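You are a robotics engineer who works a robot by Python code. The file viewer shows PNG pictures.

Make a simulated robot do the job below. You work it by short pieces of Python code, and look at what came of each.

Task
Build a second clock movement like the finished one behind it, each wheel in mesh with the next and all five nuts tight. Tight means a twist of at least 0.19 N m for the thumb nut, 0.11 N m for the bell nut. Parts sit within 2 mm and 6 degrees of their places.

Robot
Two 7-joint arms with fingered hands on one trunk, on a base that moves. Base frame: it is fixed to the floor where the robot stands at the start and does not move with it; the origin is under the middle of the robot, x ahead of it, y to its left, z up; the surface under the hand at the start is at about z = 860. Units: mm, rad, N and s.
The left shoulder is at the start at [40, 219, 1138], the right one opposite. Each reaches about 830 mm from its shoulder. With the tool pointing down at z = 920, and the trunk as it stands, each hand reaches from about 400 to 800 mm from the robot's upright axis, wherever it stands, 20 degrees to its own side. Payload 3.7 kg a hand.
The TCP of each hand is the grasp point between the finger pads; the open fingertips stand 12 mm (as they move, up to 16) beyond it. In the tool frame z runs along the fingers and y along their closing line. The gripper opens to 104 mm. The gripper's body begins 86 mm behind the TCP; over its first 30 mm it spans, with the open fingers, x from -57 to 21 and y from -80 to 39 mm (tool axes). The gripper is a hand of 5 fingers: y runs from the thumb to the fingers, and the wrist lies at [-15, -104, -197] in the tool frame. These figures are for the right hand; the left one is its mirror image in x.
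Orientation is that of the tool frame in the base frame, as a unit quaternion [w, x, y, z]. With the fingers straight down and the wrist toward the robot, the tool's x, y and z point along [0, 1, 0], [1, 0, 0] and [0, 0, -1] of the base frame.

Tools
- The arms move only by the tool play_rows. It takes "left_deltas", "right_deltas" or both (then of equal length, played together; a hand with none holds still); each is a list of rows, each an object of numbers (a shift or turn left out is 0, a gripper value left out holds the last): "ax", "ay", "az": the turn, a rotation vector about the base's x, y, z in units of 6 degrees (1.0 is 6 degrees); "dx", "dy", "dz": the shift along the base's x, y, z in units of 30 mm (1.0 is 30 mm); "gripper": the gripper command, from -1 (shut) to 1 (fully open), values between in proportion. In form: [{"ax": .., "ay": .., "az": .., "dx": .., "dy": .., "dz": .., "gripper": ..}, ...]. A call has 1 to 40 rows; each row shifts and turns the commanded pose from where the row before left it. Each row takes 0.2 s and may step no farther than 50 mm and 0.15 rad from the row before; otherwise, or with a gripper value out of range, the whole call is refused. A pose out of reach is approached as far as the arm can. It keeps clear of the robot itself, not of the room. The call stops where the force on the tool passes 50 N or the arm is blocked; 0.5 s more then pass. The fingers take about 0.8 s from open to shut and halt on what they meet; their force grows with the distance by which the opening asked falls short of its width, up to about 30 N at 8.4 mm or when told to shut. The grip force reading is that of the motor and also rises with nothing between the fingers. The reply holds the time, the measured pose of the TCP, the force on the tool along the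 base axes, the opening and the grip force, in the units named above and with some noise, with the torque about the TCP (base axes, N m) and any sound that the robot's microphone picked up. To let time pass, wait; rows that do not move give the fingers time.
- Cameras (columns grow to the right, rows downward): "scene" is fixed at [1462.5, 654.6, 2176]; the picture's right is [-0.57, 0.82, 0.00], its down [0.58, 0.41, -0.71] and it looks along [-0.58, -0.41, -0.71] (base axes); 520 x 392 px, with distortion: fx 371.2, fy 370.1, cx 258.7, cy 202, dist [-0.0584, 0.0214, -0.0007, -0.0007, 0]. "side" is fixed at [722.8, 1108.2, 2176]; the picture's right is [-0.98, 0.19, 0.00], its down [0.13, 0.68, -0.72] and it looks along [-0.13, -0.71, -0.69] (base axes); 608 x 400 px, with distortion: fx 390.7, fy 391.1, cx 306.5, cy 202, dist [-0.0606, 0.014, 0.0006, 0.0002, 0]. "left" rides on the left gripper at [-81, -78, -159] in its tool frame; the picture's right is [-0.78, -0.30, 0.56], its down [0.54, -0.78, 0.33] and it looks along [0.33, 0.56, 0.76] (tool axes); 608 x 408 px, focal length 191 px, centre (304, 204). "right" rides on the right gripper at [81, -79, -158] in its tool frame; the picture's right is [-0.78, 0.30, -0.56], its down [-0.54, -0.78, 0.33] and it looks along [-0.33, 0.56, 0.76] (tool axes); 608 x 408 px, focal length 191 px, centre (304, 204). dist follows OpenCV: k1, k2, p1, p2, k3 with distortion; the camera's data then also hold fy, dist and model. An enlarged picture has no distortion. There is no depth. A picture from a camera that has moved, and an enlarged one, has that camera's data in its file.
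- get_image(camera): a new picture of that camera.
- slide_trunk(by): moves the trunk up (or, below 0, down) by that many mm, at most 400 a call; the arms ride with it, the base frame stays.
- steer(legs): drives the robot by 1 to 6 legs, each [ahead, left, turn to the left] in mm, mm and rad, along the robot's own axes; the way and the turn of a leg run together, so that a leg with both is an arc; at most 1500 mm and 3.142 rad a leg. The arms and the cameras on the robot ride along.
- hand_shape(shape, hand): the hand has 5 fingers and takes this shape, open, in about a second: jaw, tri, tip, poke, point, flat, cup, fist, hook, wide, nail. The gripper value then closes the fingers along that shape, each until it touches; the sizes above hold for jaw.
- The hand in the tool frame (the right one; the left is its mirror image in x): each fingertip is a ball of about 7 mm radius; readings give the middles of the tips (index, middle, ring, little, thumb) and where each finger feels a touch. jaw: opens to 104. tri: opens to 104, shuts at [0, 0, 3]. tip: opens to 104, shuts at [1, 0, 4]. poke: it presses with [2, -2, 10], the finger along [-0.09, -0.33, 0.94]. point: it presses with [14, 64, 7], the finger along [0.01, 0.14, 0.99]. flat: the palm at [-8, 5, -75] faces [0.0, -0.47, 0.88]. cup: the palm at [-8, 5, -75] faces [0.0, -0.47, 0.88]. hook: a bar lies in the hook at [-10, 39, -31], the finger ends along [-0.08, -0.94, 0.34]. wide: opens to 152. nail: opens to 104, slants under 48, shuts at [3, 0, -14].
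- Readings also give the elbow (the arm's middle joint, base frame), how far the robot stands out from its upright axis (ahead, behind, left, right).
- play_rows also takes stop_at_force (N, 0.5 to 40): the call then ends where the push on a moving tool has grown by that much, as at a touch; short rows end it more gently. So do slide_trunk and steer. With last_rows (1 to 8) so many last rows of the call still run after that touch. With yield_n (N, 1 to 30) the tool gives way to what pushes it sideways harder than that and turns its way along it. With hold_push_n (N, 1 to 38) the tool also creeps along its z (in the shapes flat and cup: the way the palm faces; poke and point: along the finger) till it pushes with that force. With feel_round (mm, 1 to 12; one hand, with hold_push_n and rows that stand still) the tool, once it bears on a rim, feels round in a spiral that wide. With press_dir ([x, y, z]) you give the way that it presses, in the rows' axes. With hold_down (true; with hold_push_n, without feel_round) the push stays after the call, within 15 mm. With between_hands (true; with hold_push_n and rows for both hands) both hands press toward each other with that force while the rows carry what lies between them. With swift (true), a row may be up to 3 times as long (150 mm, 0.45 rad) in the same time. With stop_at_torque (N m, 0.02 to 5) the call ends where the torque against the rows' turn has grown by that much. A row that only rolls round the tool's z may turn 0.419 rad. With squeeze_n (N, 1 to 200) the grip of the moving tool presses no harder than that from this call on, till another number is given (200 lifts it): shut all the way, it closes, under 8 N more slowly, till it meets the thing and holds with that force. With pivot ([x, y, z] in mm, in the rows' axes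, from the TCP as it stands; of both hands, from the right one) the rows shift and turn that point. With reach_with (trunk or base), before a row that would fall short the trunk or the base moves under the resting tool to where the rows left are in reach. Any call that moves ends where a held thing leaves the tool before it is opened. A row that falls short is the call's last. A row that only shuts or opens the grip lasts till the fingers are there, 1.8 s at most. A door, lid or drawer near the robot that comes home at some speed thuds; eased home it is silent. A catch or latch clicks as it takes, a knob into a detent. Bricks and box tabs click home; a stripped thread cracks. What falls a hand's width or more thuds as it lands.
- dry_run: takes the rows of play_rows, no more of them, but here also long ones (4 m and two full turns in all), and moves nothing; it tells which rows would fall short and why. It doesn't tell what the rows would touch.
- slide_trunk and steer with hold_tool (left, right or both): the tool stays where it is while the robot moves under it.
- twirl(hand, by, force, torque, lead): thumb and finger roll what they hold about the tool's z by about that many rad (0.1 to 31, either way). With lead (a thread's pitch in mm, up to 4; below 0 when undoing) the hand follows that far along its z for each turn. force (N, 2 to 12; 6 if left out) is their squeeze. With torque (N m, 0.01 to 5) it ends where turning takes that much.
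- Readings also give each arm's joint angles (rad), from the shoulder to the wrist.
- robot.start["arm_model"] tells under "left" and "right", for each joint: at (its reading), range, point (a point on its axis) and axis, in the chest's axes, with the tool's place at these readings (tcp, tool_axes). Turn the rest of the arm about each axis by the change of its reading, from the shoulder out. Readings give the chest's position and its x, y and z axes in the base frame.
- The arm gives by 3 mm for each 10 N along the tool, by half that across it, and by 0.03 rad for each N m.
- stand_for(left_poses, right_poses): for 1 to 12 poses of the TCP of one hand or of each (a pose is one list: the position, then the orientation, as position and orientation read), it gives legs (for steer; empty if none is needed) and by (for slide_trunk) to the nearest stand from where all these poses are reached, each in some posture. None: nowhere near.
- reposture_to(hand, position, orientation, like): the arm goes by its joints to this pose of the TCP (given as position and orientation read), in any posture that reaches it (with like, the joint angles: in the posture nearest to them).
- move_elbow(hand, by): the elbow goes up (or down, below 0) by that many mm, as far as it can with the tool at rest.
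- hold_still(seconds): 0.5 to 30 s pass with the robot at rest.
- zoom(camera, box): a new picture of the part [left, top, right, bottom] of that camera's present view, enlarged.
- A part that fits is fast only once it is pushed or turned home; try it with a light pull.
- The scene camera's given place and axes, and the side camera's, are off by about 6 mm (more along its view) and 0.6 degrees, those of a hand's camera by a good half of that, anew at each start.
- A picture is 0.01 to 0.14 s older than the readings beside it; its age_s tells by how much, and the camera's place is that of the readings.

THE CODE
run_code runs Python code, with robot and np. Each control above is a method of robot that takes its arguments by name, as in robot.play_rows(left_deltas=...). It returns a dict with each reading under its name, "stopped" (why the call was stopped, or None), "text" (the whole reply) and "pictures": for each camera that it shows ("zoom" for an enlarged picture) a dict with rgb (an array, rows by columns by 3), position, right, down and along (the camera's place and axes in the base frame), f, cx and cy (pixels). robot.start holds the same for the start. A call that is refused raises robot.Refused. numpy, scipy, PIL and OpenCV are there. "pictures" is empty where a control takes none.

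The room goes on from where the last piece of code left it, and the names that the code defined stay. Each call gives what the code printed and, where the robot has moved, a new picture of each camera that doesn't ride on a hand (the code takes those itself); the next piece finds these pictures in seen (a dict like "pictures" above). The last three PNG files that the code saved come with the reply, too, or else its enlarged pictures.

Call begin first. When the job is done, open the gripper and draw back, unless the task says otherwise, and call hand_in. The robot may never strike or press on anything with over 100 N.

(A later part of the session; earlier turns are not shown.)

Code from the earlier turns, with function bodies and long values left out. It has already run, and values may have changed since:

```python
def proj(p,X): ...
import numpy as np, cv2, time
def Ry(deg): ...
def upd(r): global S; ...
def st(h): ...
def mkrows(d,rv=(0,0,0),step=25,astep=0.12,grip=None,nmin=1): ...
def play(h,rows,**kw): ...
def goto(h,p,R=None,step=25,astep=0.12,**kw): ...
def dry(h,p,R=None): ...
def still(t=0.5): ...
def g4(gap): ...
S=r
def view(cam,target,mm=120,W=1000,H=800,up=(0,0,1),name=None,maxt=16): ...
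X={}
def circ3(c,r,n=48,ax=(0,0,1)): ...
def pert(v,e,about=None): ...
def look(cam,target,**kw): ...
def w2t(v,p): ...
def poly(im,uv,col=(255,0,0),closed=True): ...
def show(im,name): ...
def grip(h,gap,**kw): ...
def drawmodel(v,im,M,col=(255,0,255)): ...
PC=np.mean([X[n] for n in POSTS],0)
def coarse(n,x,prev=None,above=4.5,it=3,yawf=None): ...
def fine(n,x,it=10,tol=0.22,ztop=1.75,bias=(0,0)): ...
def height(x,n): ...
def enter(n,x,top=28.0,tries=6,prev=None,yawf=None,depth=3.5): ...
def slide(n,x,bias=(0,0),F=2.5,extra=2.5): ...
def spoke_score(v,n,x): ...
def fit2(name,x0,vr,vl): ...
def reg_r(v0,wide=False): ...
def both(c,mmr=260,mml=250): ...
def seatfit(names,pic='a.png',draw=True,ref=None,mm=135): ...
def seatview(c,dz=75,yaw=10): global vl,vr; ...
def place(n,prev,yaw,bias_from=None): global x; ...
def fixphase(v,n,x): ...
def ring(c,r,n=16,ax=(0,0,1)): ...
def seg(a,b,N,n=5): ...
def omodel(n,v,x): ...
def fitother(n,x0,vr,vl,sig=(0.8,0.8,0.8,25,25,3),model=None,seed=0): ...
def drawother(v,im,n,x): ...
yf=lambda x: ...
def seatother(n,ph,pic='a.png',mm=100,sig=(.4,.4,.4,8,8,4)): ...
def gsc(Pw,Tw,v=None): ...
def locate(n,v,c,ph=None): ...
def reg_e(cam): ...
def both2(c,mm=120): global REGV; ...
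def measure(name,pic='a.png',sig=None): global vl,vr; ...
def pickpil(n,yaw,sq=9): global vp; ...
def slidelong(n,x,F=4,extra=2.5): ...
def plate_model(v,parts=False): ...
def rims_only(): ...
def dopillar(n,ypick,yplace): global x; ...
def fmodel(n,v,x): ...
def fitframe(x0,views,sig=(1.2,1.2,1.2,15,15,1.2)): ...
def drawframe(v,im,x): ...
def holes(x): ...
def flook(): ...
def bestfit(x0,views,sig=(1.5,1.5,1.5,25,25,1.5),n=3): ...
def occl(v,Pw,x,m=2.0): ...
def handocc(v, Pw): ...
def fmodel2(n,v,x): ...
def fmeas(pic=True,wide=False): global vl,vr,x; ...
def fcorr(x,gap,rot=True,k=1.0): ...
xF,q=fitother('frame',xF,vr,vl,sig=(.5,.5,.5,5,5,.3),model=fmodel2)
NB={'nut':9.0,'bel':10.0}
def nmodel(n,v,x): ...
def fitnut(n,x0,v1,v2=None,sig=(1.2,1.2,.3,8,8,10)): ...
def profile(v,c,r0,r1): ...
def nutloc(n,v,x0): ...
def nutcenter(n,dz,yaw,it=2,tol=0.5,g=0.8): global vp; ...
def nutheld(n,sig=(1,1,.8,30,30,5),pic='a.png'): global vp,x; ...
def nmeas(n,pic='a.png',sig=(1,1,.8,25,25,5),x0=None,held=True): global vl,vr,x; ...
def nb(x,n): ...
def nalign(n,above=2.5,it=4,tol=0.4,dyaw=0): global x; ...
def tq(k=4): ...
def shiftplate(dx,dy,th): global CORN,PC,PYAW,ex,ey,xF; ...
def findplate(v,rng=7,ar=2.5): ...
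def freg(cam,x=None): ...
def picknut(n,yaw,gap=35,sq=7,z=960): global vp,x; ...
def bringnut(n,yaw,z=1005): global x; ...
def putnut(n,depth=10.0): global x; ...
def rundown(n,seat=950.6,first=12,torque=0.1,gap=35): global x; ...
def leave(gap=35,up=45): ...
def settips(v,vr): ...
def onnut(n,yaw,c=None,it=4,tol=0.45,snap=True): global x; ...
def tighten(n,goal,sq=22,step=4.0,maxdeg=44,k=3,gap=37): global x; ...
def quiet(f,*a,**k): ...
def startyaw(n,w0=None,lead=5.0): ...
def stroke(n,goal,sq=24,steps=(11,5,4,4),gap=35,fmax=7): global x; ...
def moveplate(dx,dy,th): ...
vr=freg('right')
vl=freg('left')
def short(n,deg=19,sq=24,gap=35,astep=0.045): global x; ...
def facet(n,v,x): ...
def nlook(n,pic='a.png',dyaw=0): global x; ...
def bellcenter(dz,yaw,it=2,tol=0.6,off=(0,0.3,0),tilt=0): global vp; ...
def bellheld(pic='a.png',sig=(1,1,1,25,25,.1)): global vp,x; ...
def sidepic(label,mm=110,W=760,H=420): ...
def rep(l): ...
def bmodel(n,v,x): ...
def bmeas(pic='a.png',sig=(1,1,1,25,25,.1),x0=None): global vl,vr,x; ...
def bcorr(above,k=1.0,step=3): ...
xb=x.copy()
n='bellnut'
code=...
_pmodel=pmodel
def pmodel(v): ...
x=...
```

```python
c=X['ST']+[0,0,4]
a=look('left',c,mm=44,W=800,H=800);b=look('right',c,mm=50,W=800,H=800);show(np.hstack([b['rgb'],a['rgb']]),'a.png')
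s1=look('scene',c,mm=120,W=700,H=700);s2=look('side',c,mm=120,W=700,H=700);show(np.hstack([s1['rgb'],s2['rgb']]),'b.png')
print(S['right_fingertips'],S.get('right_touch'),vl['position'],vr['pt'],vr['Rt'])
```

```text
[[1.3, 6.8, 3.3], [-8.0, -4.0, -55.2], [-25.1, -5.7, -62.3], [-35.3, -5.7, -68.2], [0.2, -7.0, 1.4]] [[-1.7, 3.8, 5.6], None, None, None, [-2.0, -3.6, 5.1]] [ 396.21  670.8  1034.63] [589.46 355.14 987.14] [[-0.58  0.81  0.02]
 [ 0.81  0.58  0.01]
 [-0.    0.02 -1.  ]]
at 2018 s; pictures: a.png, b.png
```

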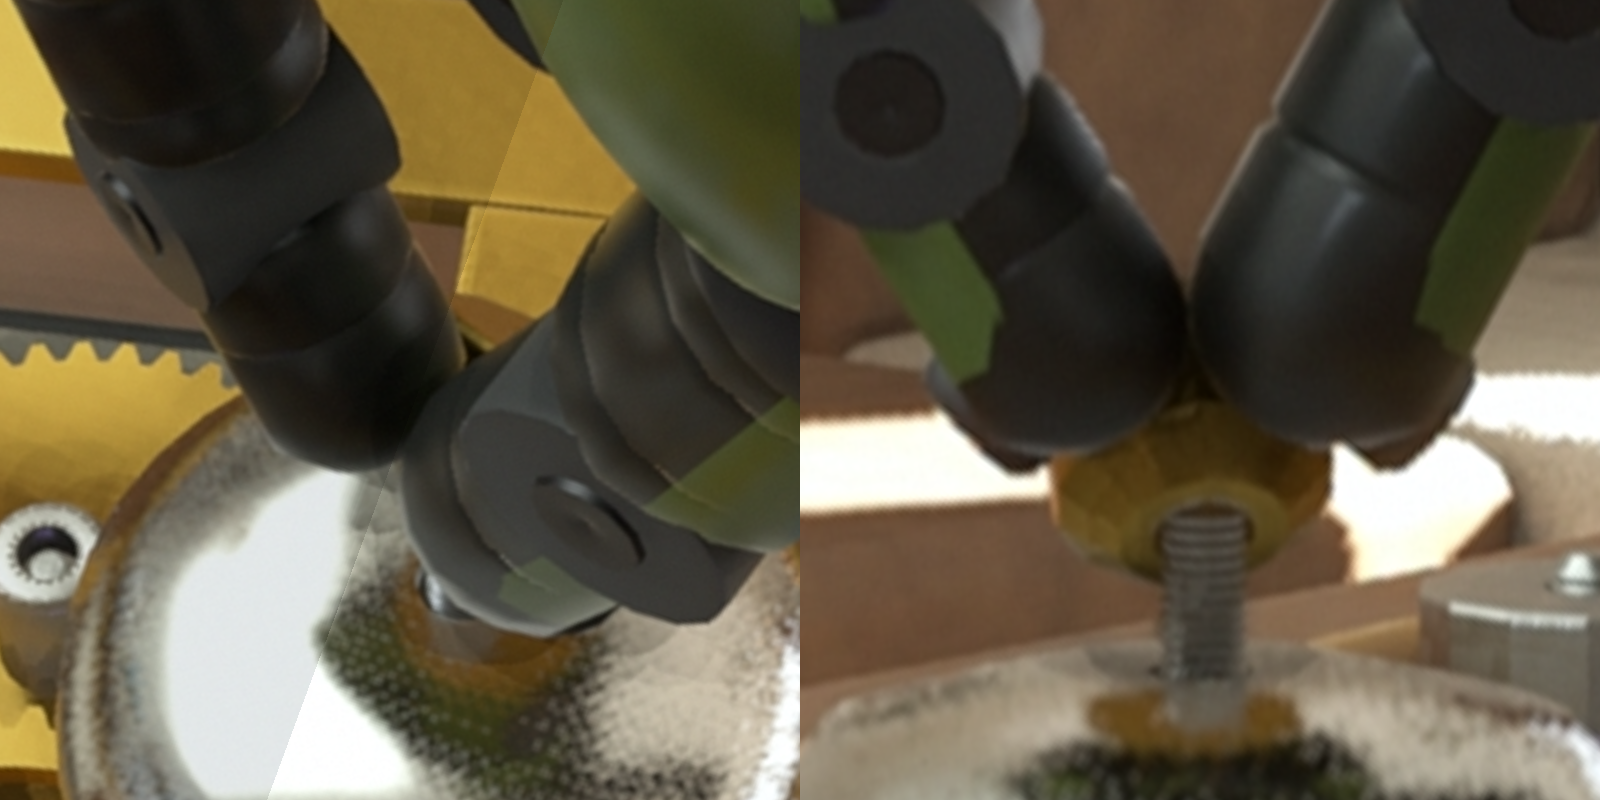

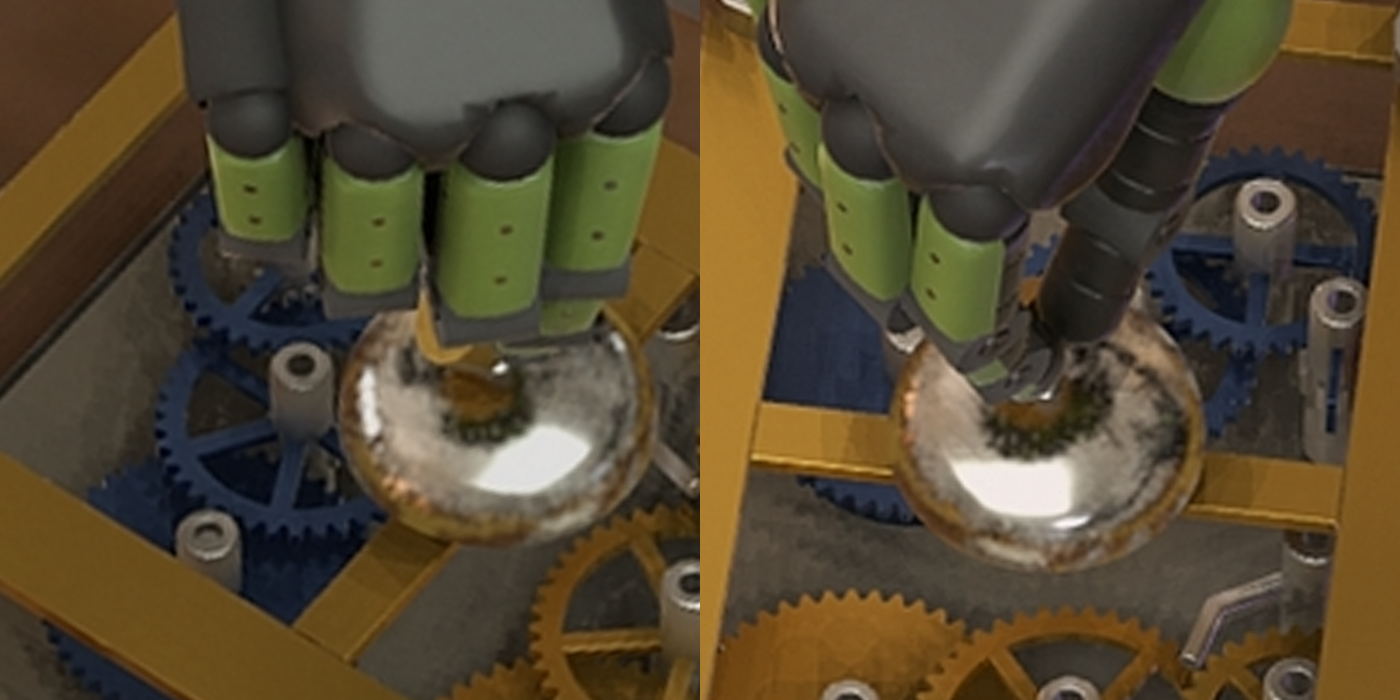

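```python
code='''
def peek(name='a.png',c=None,mm=48):
    global vr,vl
    c=X['ST']+[3,-4,-1] if c is None else c;o=[]
    for cam in('right','left'):
        v=freg(cam,xF);w=look(cam,c,mm=mm,W=700,H=700);o.append(pert(w,v['e'],w['tcp']))
    vr,vl=o;s1=look('scene',c,mm=60,W=500,H=700);im=vl['rgb'].copy();poly(im,proj(vl,circ3(X['ST'],1.8,24)),(255,0,255))
    show(np.hstack([vr['rgb'],im,s1['rgb']]),name);T=S['right_fingertips']
    print('  stud in tool',w2t(vr,X['ST']),'F',S.get('right_mean force'),'gap',S['right_finger_gap'],'gf',S['right_finger_force'],'tips',T[0],T[4],'touch',S.get('right_touch'))
'''
open('lib33.py','a').write(code);exec(code)
ux=-vr['Rt'][:,0].copy();ux[2]=0;ux/=np.linalg.norm(ux);print(ux)
play('right',mkrows(ux*2.4+[0,0,-0.9],step=0.4)+[{}]*2);peek()
```

```text
[ 0.58 -0.81  0.  ]
  stud in tool [ 0.11 -1.32 12.06] F [-1.21, 1.89, 4.24] gap 4.7 gf 7.1 tips [2.0, 7.2, 2.5] [1.1, -5.4, 1.7] touch [[-2.7, 6.8, 9.0], None, None, None, [-4.1, -5.6, 7.4]]
at 2020 s; pictures: scene, side, a.png
```

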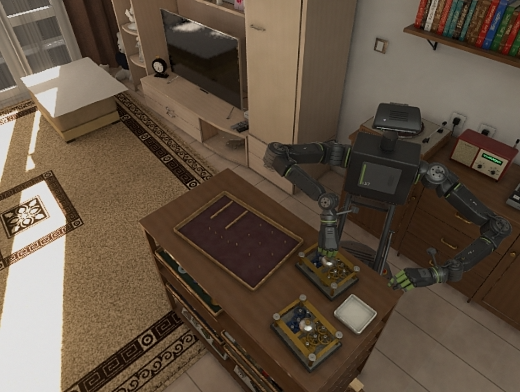

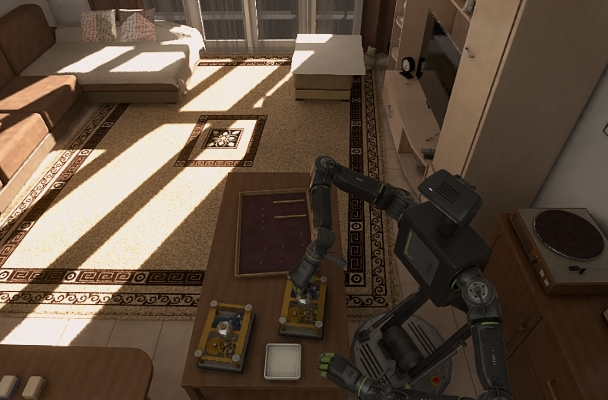

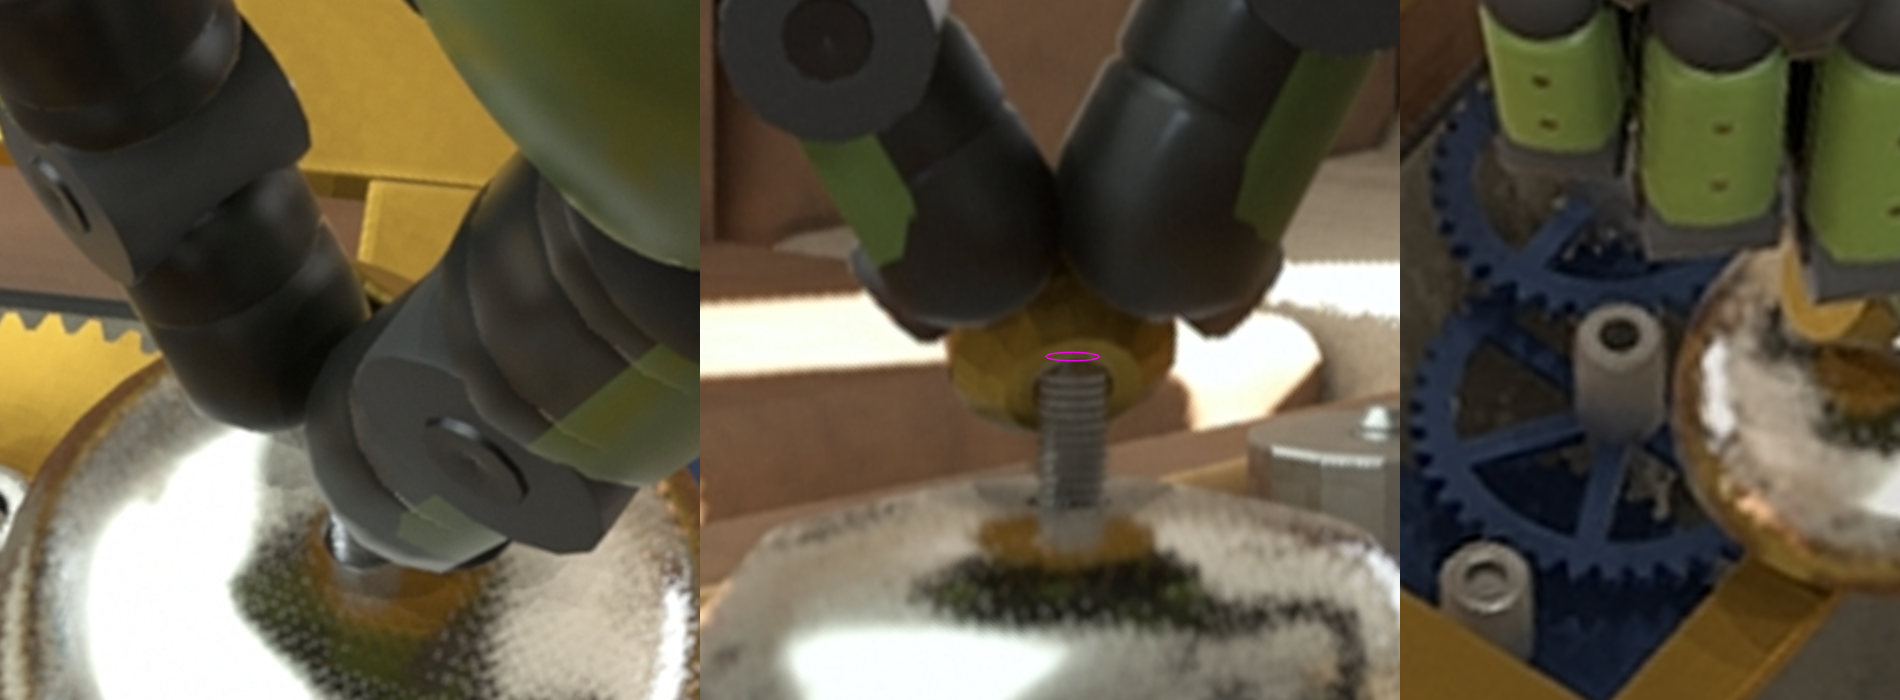

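```python
play('right',mkrows(ux*2.0+[0,0,0.2],step=0.35)+[{}]*2);peek()
```

```text
STOPPED: stopped in row 7 (right hand): the held thing left the tool; the commanded pose is now the measured one
  >> stopped in row 7 (right hand): the held thing left the tool; the commanded pose is now the measured one
  stud in tool [ 3.24 -1.2  11.14] F None gap 0.0 gf 2.4 tips [2.7, 3.3, 4.0] [0.2, -6.1, 3.4] touch None
at 2023 s; pictures: scene, side, a.png
```

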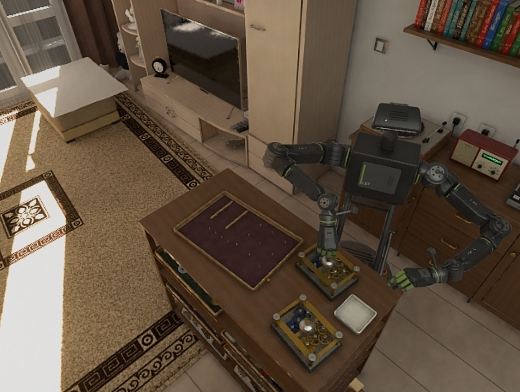

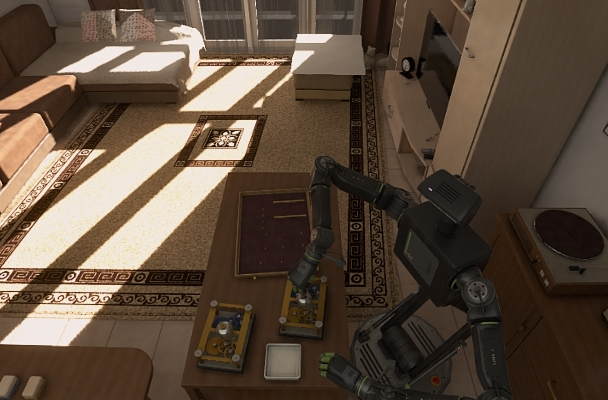

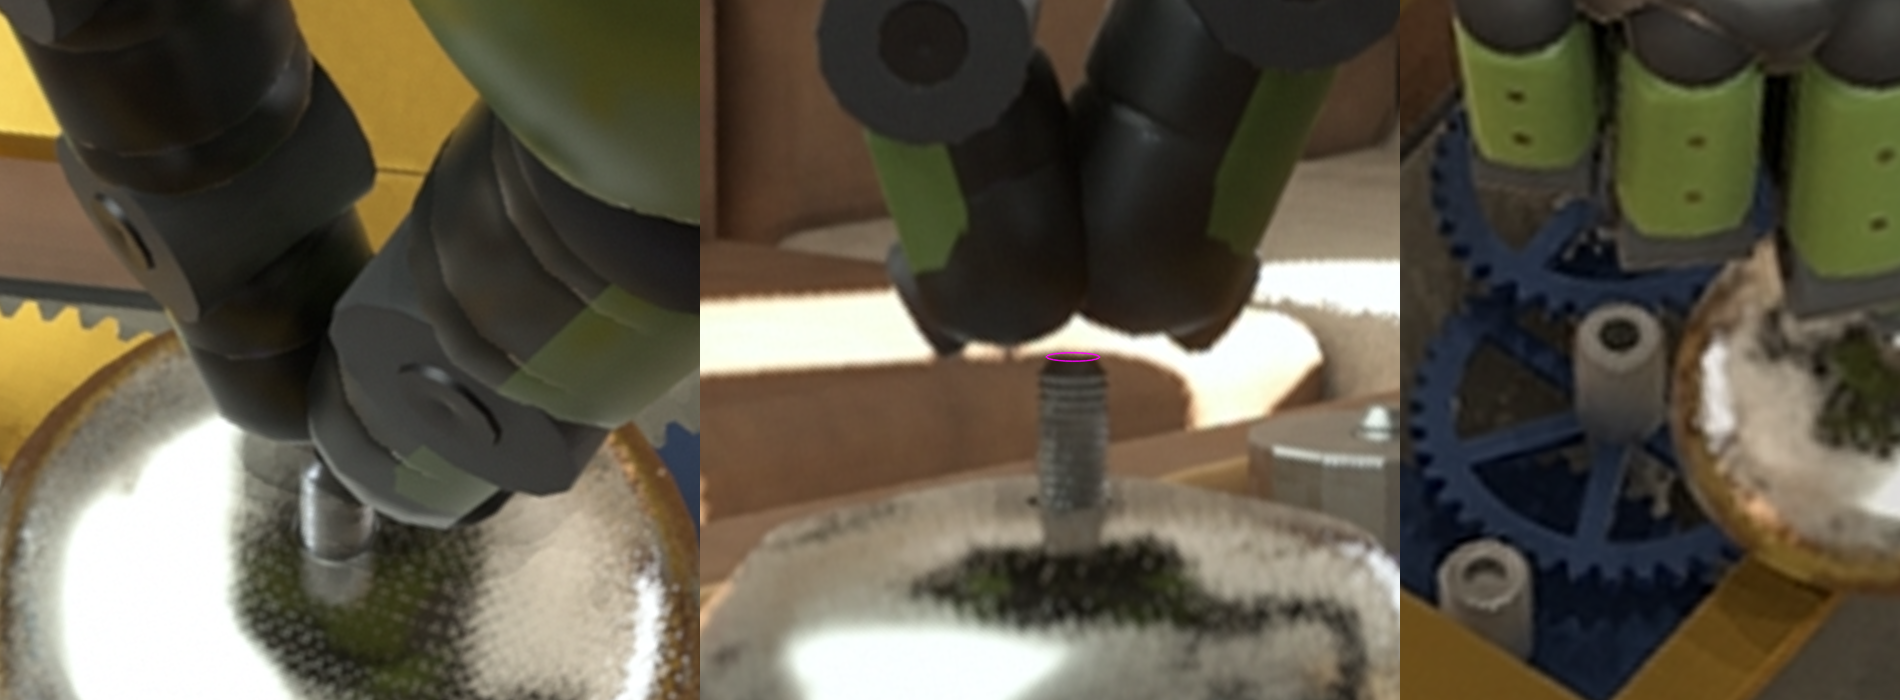

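```python
play('right',mkrows([0,0,40],step=5),stop_at_force=4);grip('right',26);still(1.0)
for cam in('scene','side'):
    v=look(cam,[740,200,870],mm=420,W=1000,H=800);show(v['rgb'],'a.png' if cam=='scene' else 'b.png')
vr=freg('right');im=vr['rgb'].copy();drawmodel(vr,im,vr['md'],(0,255,255));show(cv2.resize(im,None,fx=.7,fy=.7,interpolation=cv2.INTER_AREA),'c.png')
```

```text
at 2027 s; pictures: scene, side, a.png, b.png, c.png
```

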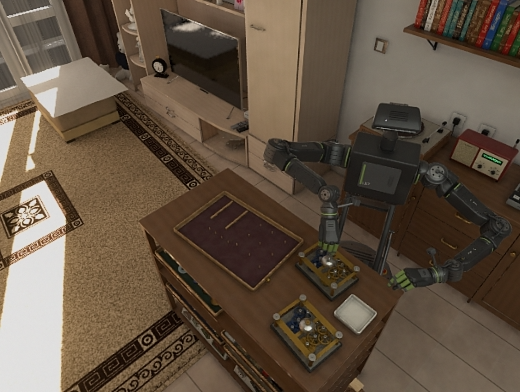

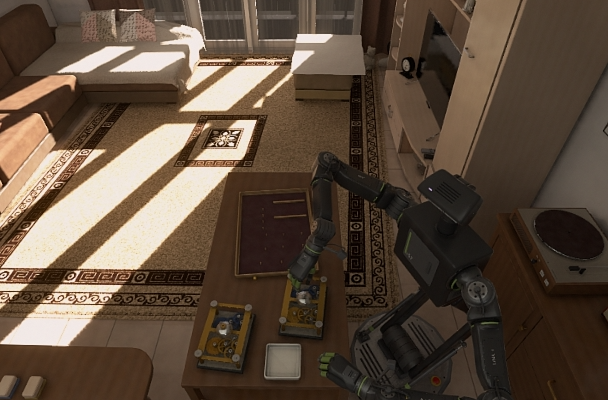

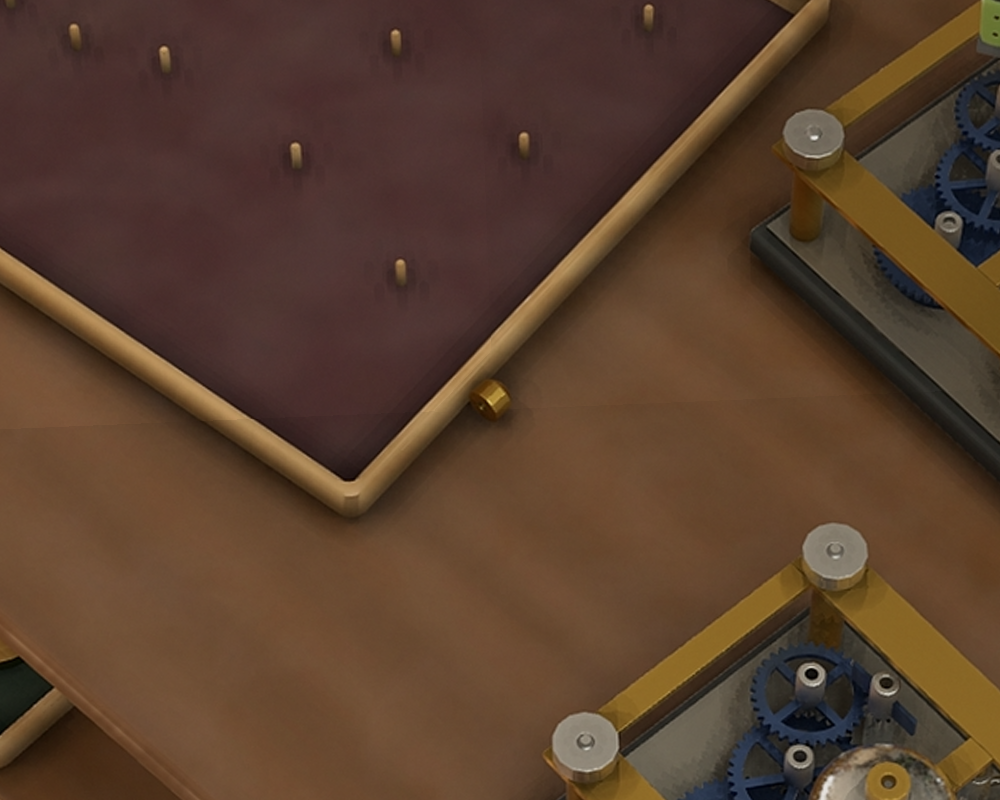

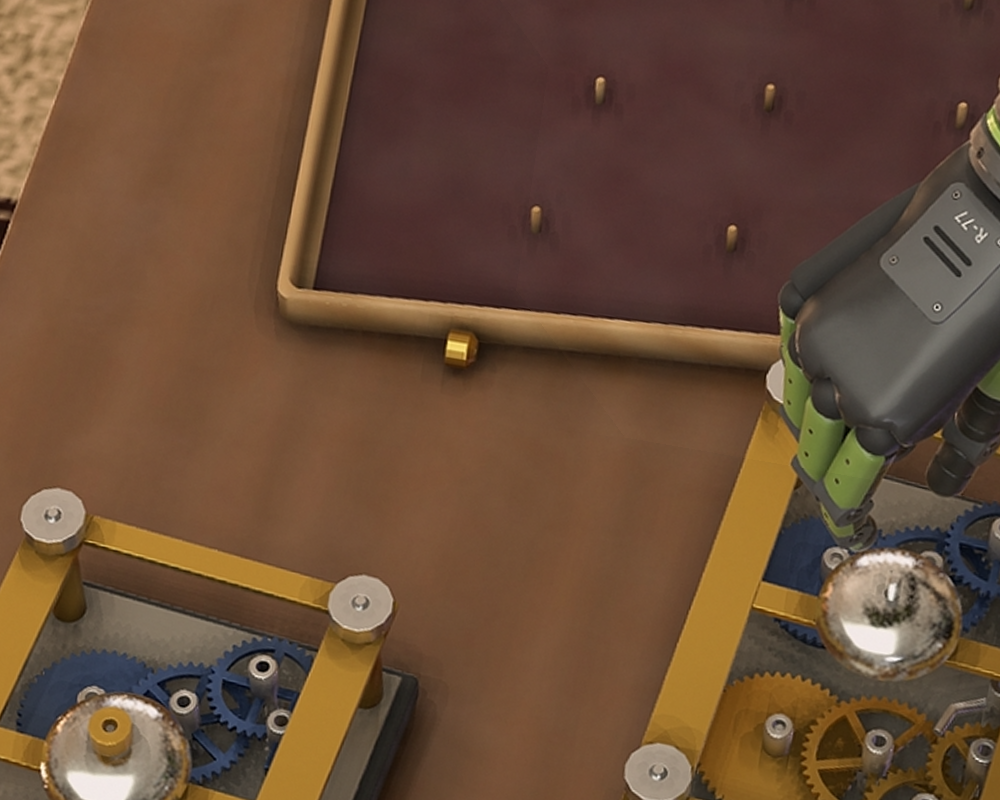

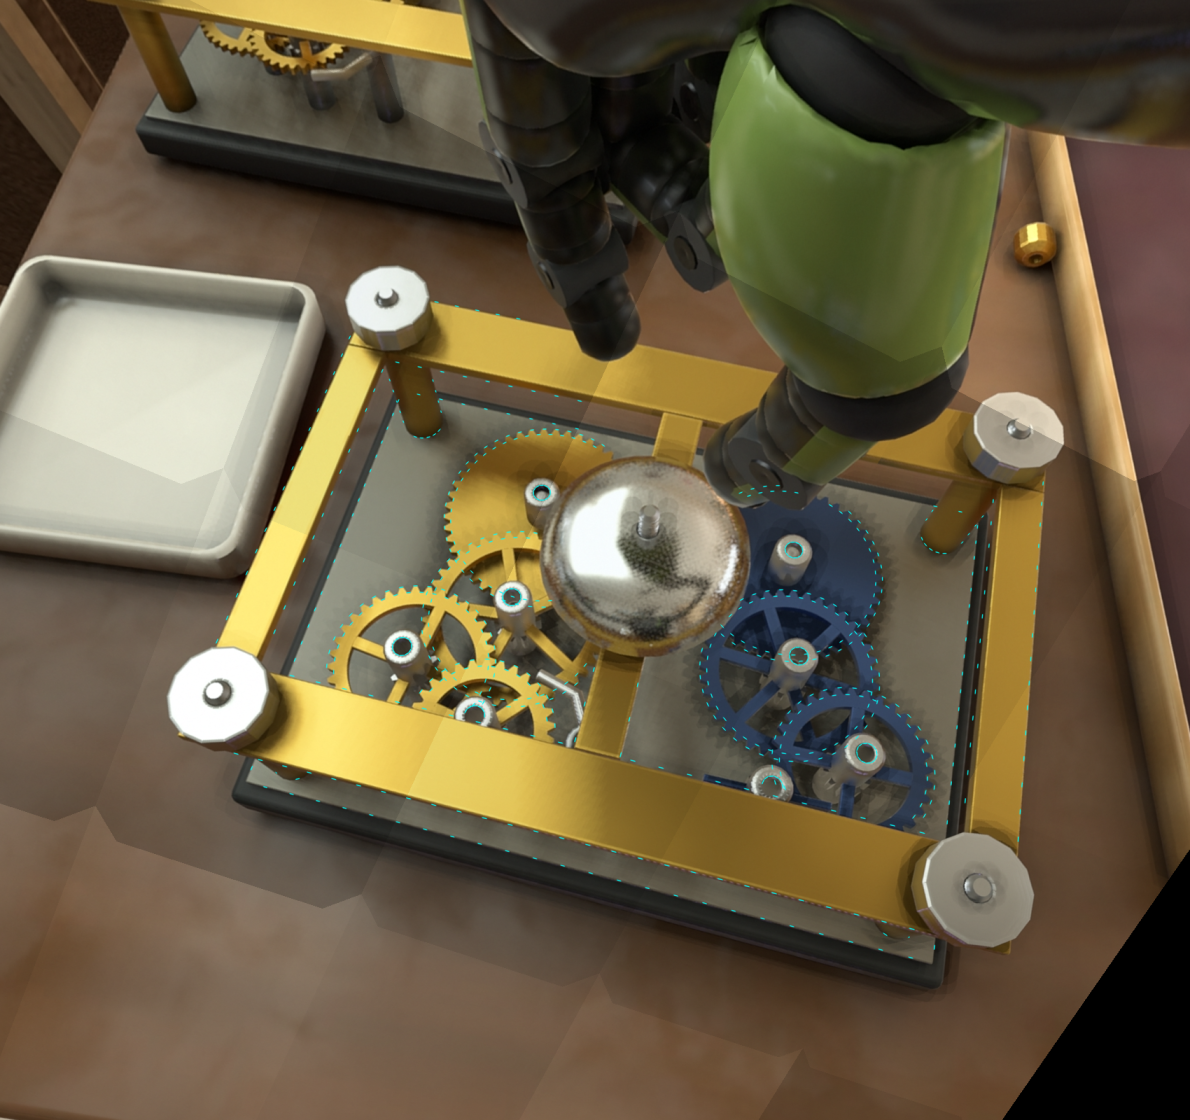

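```python
import os
import inspect
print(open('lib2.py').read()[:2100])
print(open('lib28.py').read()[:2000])
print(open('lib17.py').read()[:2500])
print(S['text'])
print({k:np.round(v,1).tolist() for k,v in X.items()})
c=np.array([757,178,868.])
a=look('scene',c,mm=260,W=700,H=700);b=look('side',c,mm=260,W=700,H=700);d=look('right',c,mm=200,W=700,H=700)
show(np.hstack([a['rgb'],b['rgb'],d['rgb']]),'a.png')
```

```text
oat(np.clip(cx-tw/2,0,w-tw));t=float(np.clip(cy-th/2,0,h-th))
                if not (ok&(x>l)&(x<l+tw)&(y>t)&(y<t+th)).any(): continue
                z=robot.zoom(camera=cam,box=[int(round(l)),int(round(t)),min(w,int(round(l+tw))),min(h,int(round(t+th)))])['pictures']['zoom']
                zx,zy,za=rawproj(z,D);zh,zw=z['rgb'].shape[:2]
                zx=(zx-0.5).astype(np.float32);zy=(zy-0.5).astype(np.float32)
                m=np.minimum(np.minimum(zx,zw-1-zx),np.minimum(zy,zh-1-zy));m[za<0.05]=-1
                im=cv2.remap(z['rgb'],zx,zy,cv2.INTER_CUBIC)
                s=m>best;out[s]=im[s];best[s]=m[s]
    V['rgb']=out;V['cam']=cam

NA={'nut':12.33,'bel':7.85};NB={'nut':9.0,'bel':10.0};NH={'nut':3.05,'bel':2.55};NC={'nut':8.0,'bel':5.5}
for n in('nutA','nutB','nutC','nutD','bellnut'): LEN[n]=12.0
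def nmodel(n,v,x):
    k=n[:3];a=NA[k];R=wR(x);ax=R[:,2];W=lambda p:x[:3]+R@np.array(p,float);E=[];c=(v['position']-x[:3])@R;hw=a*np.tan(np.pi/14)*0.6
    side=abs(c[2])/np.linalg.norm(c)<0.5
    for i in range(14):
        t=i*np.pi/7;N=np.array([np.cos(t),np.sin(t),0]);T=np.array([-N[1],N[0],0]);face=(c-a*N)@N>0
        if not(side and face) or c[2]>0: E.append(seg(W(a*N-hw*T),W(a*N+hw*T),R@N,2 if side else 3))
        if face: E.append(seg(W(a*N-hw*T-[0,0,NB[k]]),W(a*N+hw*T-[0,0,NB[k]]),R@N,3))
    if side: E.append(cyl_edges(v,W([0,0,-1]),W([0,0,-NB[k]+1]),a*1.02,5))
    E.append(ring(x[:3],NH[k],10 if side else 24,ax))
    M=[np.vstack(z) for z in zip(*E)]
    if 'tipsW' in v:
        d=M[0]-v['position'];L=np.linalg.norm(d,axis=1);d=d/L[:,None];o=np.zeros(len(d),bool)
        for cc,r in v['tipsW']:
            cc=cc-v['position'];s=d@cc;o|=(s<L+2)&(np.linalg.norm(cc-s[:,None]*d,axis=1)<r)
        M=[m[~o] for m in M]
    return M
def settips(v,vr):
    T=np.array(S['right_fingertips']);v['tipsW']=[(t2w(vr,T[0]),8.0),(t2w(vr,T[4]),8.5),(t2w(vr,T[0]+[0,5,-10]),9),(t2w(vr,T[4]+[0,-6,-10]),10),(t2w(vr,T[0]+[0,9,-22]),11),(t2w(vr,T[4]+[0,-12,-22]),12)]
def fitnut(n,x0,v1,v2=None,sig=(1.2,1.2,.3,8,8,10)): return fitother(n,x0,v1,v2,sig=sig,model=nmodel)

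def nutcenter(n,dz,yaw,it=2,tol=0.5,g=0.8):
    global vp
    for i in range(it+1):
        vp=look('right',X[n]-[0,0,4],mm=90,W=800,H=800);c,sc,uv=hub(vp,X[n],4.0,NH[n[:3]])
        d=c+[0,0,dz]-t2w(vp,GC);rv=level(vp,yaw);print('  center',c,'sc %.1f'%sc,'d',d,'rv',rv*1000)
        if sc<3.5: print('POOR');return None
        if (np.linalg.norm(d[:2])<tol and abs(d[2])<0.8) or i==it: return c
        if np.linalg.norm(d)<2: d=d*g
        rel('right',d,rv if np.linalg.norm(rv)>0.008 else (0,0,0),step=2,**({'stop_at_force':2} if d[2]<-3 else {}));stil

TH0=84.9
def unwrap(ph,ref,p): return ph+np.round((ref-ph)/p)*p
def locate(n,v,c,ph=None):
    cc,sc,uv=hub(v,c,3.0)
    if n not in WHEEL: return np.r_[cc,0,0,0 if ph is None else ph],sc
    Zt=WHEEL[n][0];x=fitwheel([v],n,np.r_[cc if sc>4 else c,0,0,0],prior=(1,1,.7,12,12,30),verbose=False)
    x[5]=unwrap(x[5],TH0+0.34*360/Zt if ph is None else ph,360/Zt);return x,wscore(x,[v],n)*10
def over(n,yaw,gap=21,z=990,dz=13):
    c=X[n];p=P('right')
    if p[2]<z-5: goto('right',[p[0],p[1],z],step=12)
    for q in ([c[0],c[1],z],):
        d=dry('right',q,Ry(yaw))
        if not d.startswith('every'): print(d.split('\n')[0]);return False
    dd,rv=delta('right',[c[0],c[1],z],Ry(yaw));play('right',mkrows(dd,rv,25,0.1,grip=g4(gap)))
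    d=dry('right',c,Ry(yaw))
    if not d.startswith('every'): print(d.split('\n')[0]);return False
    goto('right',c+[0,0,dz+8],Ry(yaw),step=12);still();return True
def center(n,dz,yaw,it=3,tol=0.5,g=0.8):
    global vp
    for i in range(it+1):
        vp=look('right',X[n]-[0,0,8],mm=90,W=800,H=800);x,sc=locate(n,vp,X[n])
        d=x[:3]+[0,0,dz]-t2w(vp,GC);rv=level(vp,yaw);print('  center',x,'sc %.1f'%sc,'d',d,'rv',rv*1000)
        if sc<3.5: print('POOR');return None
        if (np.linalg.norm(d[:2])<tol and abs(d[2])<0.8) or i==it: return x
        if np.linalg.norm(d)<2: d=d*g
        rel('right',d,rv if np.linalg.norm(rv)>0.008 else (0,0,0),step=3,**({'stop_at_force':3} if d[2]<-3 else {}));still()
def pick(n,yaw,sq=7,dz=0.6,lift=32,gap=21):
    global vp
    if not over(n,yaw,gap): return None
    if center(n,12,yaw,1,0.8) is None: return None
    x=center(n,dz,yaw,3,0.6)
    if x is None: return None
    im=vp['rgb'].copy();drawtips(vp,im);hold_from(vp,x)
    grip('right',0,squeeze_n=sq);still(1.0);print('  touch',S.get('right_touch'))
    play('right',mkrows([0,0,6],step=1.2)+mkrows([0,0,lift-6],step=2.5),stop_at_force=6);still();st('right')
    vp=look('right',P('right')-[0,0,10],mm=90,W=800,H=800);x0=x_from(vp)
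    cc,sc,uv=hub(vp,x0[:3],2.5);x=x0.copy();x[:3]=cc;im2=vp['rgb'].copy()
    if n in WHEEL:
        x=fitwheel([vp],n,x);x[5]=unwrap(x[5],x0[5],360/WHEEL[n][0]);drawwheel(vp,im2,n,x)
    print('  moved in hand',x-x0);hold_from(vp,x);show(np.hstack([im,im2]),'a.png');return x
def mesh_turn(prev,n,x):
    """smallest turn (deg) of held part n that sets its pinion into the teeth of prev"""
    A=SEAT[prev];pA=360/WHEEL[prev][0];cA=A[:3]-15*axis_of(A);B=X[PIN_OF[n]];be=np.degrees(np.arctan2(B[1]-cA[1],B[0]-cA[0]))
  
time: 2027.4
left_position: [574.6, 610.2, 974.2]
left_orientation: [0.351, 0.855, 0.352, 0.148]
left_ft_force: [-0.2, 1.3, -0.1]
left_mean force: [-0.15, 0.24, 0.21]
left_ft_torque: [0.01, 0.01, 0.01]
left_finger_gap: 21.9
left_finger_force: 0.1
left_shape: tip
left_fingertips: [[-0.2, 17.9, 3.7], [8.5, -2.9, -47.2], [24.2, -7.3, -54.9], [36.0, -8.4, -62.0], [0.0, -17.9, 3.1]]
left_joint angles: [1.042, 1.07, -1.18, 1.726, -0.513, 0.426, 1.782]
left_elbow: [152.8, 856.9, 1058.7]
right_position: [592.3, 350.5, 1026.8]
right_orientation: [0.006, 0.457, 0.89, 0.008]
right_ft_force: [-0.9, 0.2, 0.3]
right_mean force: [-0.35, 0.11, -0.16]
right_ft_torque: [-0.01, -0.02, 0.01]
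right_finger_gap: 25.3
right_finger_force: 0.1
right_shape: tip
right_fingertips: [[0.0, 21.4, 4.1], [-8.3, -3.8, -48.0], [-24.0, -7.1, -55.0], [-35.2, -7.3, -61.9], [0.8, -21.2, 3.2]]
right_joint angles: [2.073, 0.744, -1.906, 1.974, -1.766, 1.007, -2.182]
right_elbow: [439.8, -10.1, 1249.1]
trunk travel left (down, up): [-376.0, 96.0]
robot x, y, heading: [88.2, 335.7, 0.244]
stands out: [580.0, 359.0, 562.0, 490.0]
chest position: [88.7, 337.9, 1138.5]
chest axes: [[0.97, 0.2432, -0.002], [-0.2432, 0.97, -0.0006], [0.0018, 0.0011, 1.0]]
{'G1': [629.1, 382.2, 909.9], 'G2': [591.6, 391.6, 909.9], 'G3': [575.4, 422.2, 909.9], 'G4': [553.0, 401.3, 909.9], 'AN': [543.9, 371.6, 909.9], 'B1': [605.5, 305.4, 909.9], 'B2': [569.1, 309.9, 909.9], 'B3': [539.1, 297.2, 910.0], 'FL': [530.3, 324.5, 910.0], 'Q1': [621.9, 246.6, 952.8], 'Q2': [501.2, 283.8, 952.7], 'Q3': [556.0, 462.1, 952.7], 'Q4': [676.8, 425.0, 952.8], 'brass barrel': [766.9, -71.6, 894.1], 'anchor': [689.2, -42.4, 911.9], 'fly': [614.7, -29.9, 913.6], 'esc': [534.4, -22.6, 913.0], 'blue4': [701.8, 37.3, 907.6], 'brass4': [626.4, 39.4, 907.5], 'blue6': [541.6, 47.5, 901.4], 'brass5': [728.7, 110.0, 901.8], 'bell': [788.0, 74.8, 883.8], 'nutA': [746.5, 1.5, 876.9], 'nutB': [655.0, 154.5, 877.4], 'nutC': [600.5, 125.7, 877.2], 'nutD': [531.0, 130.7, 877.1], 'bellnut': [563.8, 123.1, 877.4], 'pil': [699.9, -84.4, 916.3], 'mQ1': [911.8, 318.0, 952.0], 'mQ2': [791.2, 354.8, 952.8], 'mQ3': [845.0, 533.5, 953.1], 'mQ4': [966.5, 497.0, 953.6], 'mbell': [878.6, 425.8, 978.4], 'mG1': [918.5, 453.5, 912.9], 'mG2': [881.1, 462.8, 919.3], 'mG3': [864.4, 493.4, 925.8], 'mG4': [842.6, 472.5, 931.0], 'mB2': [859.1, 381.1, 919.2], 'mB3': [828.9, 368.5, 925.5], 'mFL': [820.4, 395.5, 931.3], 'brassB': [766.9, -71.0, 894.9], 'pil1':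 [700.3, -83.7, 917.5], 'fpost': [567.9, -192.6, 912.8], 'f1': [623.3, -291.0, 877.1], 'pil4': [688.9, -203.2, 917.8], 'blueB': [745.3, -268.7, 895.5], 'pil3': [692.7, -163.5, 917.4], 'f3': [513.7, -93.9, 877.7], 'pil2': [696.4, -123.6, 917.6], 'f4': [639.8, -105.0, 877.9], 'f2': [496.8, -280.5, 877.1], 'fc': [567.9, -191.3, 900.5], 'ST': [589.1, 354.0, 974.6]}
at 2027 s; pictures: none, as the robot has not moved
```

View a.png

```text
The path a.png is not an absolute path, it should start with `/`. Maybe you meant /a.png?
```

```python
print(os.getcwd())
show(np.hstack([a['rgb'],b['rgb'],d['rgb']]),'b.png')
c=np.array([700,120,868.])
a2=look('scene',c,mm=800,W=1000,H=800);b2=look('side',c,mm=800,W=1000,H=800)
show(np.hstack([a2['rgb'],b2['rgb']]),'c.png')
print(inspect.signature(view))
```

```text
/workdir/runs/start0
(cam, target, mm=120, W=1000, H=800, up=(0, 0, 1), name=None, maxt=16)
at 2027 s; pictures: c.png
```

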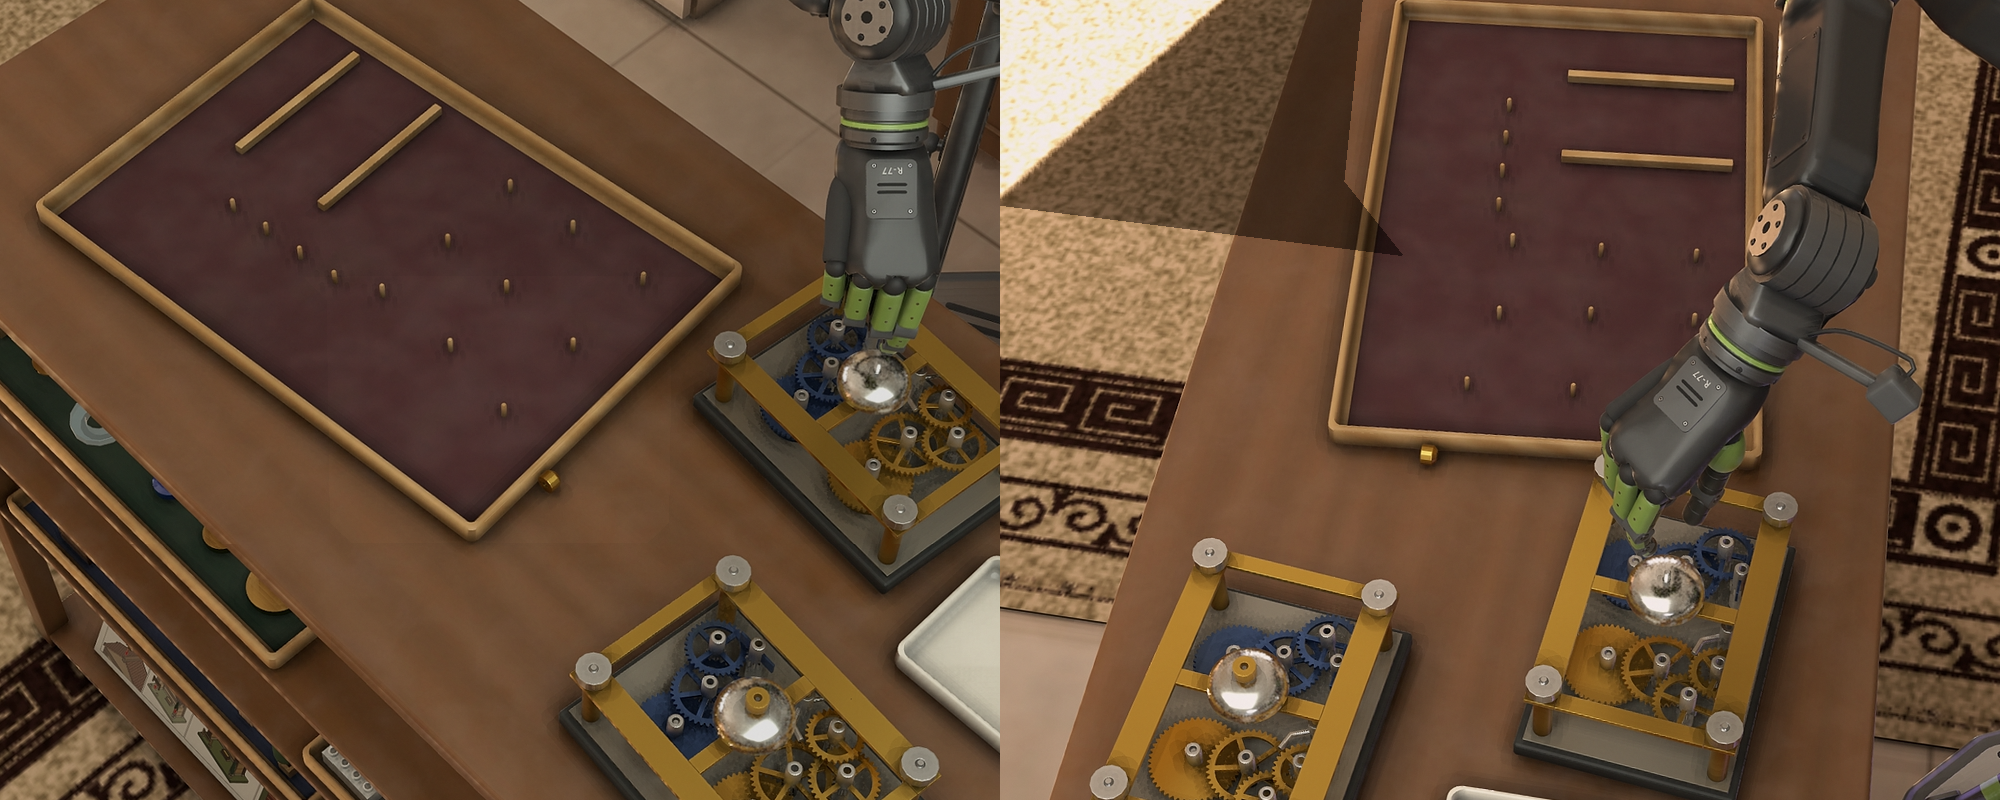

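View /workdir/runs/start0/b.png

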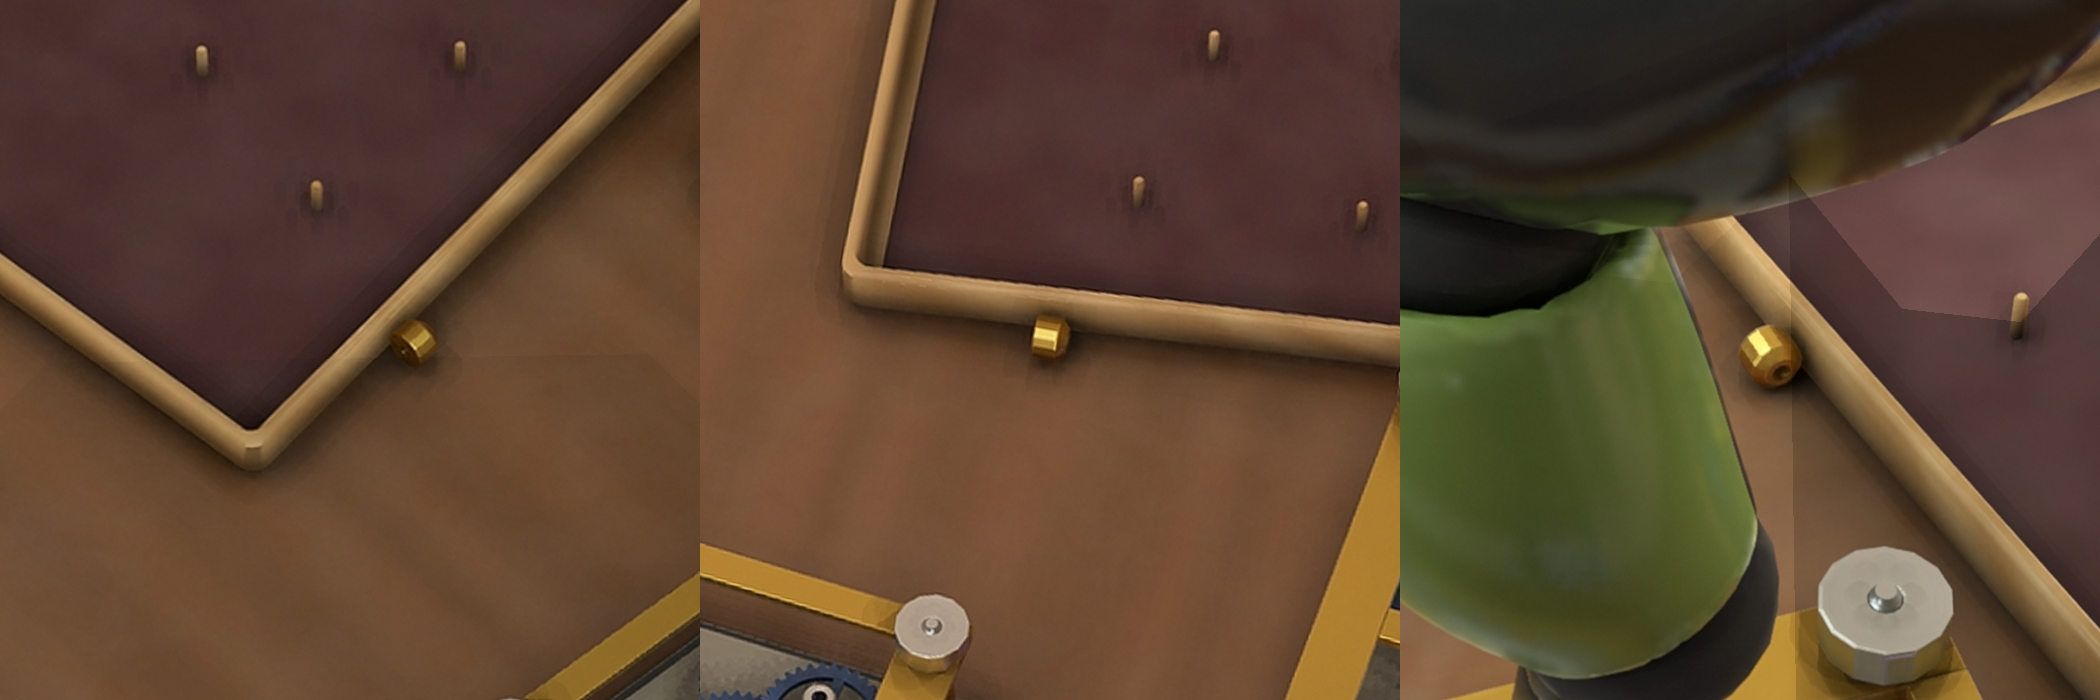

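```python
print(dry('right',[745,190,1010],Ry(5)).split('\n')[0])
goto('right',[745,190,1015],Ry(5),step=20,astep=0.08)
print(dry('right',[757,180,873],Ry(5)).split('\n')[0])
goto('right',[755,185,935],Ry(5),step=12,stop_at_force=4);still();st('right')
c=np.array([757,178,868.])
v1=look('right',c,mm=110,W=1000,H=1000)
s1=look('scene',c,mm=70,W=500,H=500);s2=look('side',c,mm=70,W=500,H=500)
show(np.hstack([v1['rgb'],np.vstack([s1['rgb'],s2['rgb']])]),'a.png')
print(v1['position'])
```

```text
every row is in reach
every row is in reach
right p [753.8 185.  936. ] yaw 5.1 zaxis [0.0, 0.0, -1.0] F [-0.01, -0.07, 0.19] T [-0.01, 0.02, 0.01] gap 25.3 gf 0.2 t 2034.2
[ 672.35  257.9  1096.79]
at 2034 s; pictures: scene, side, a.png
```

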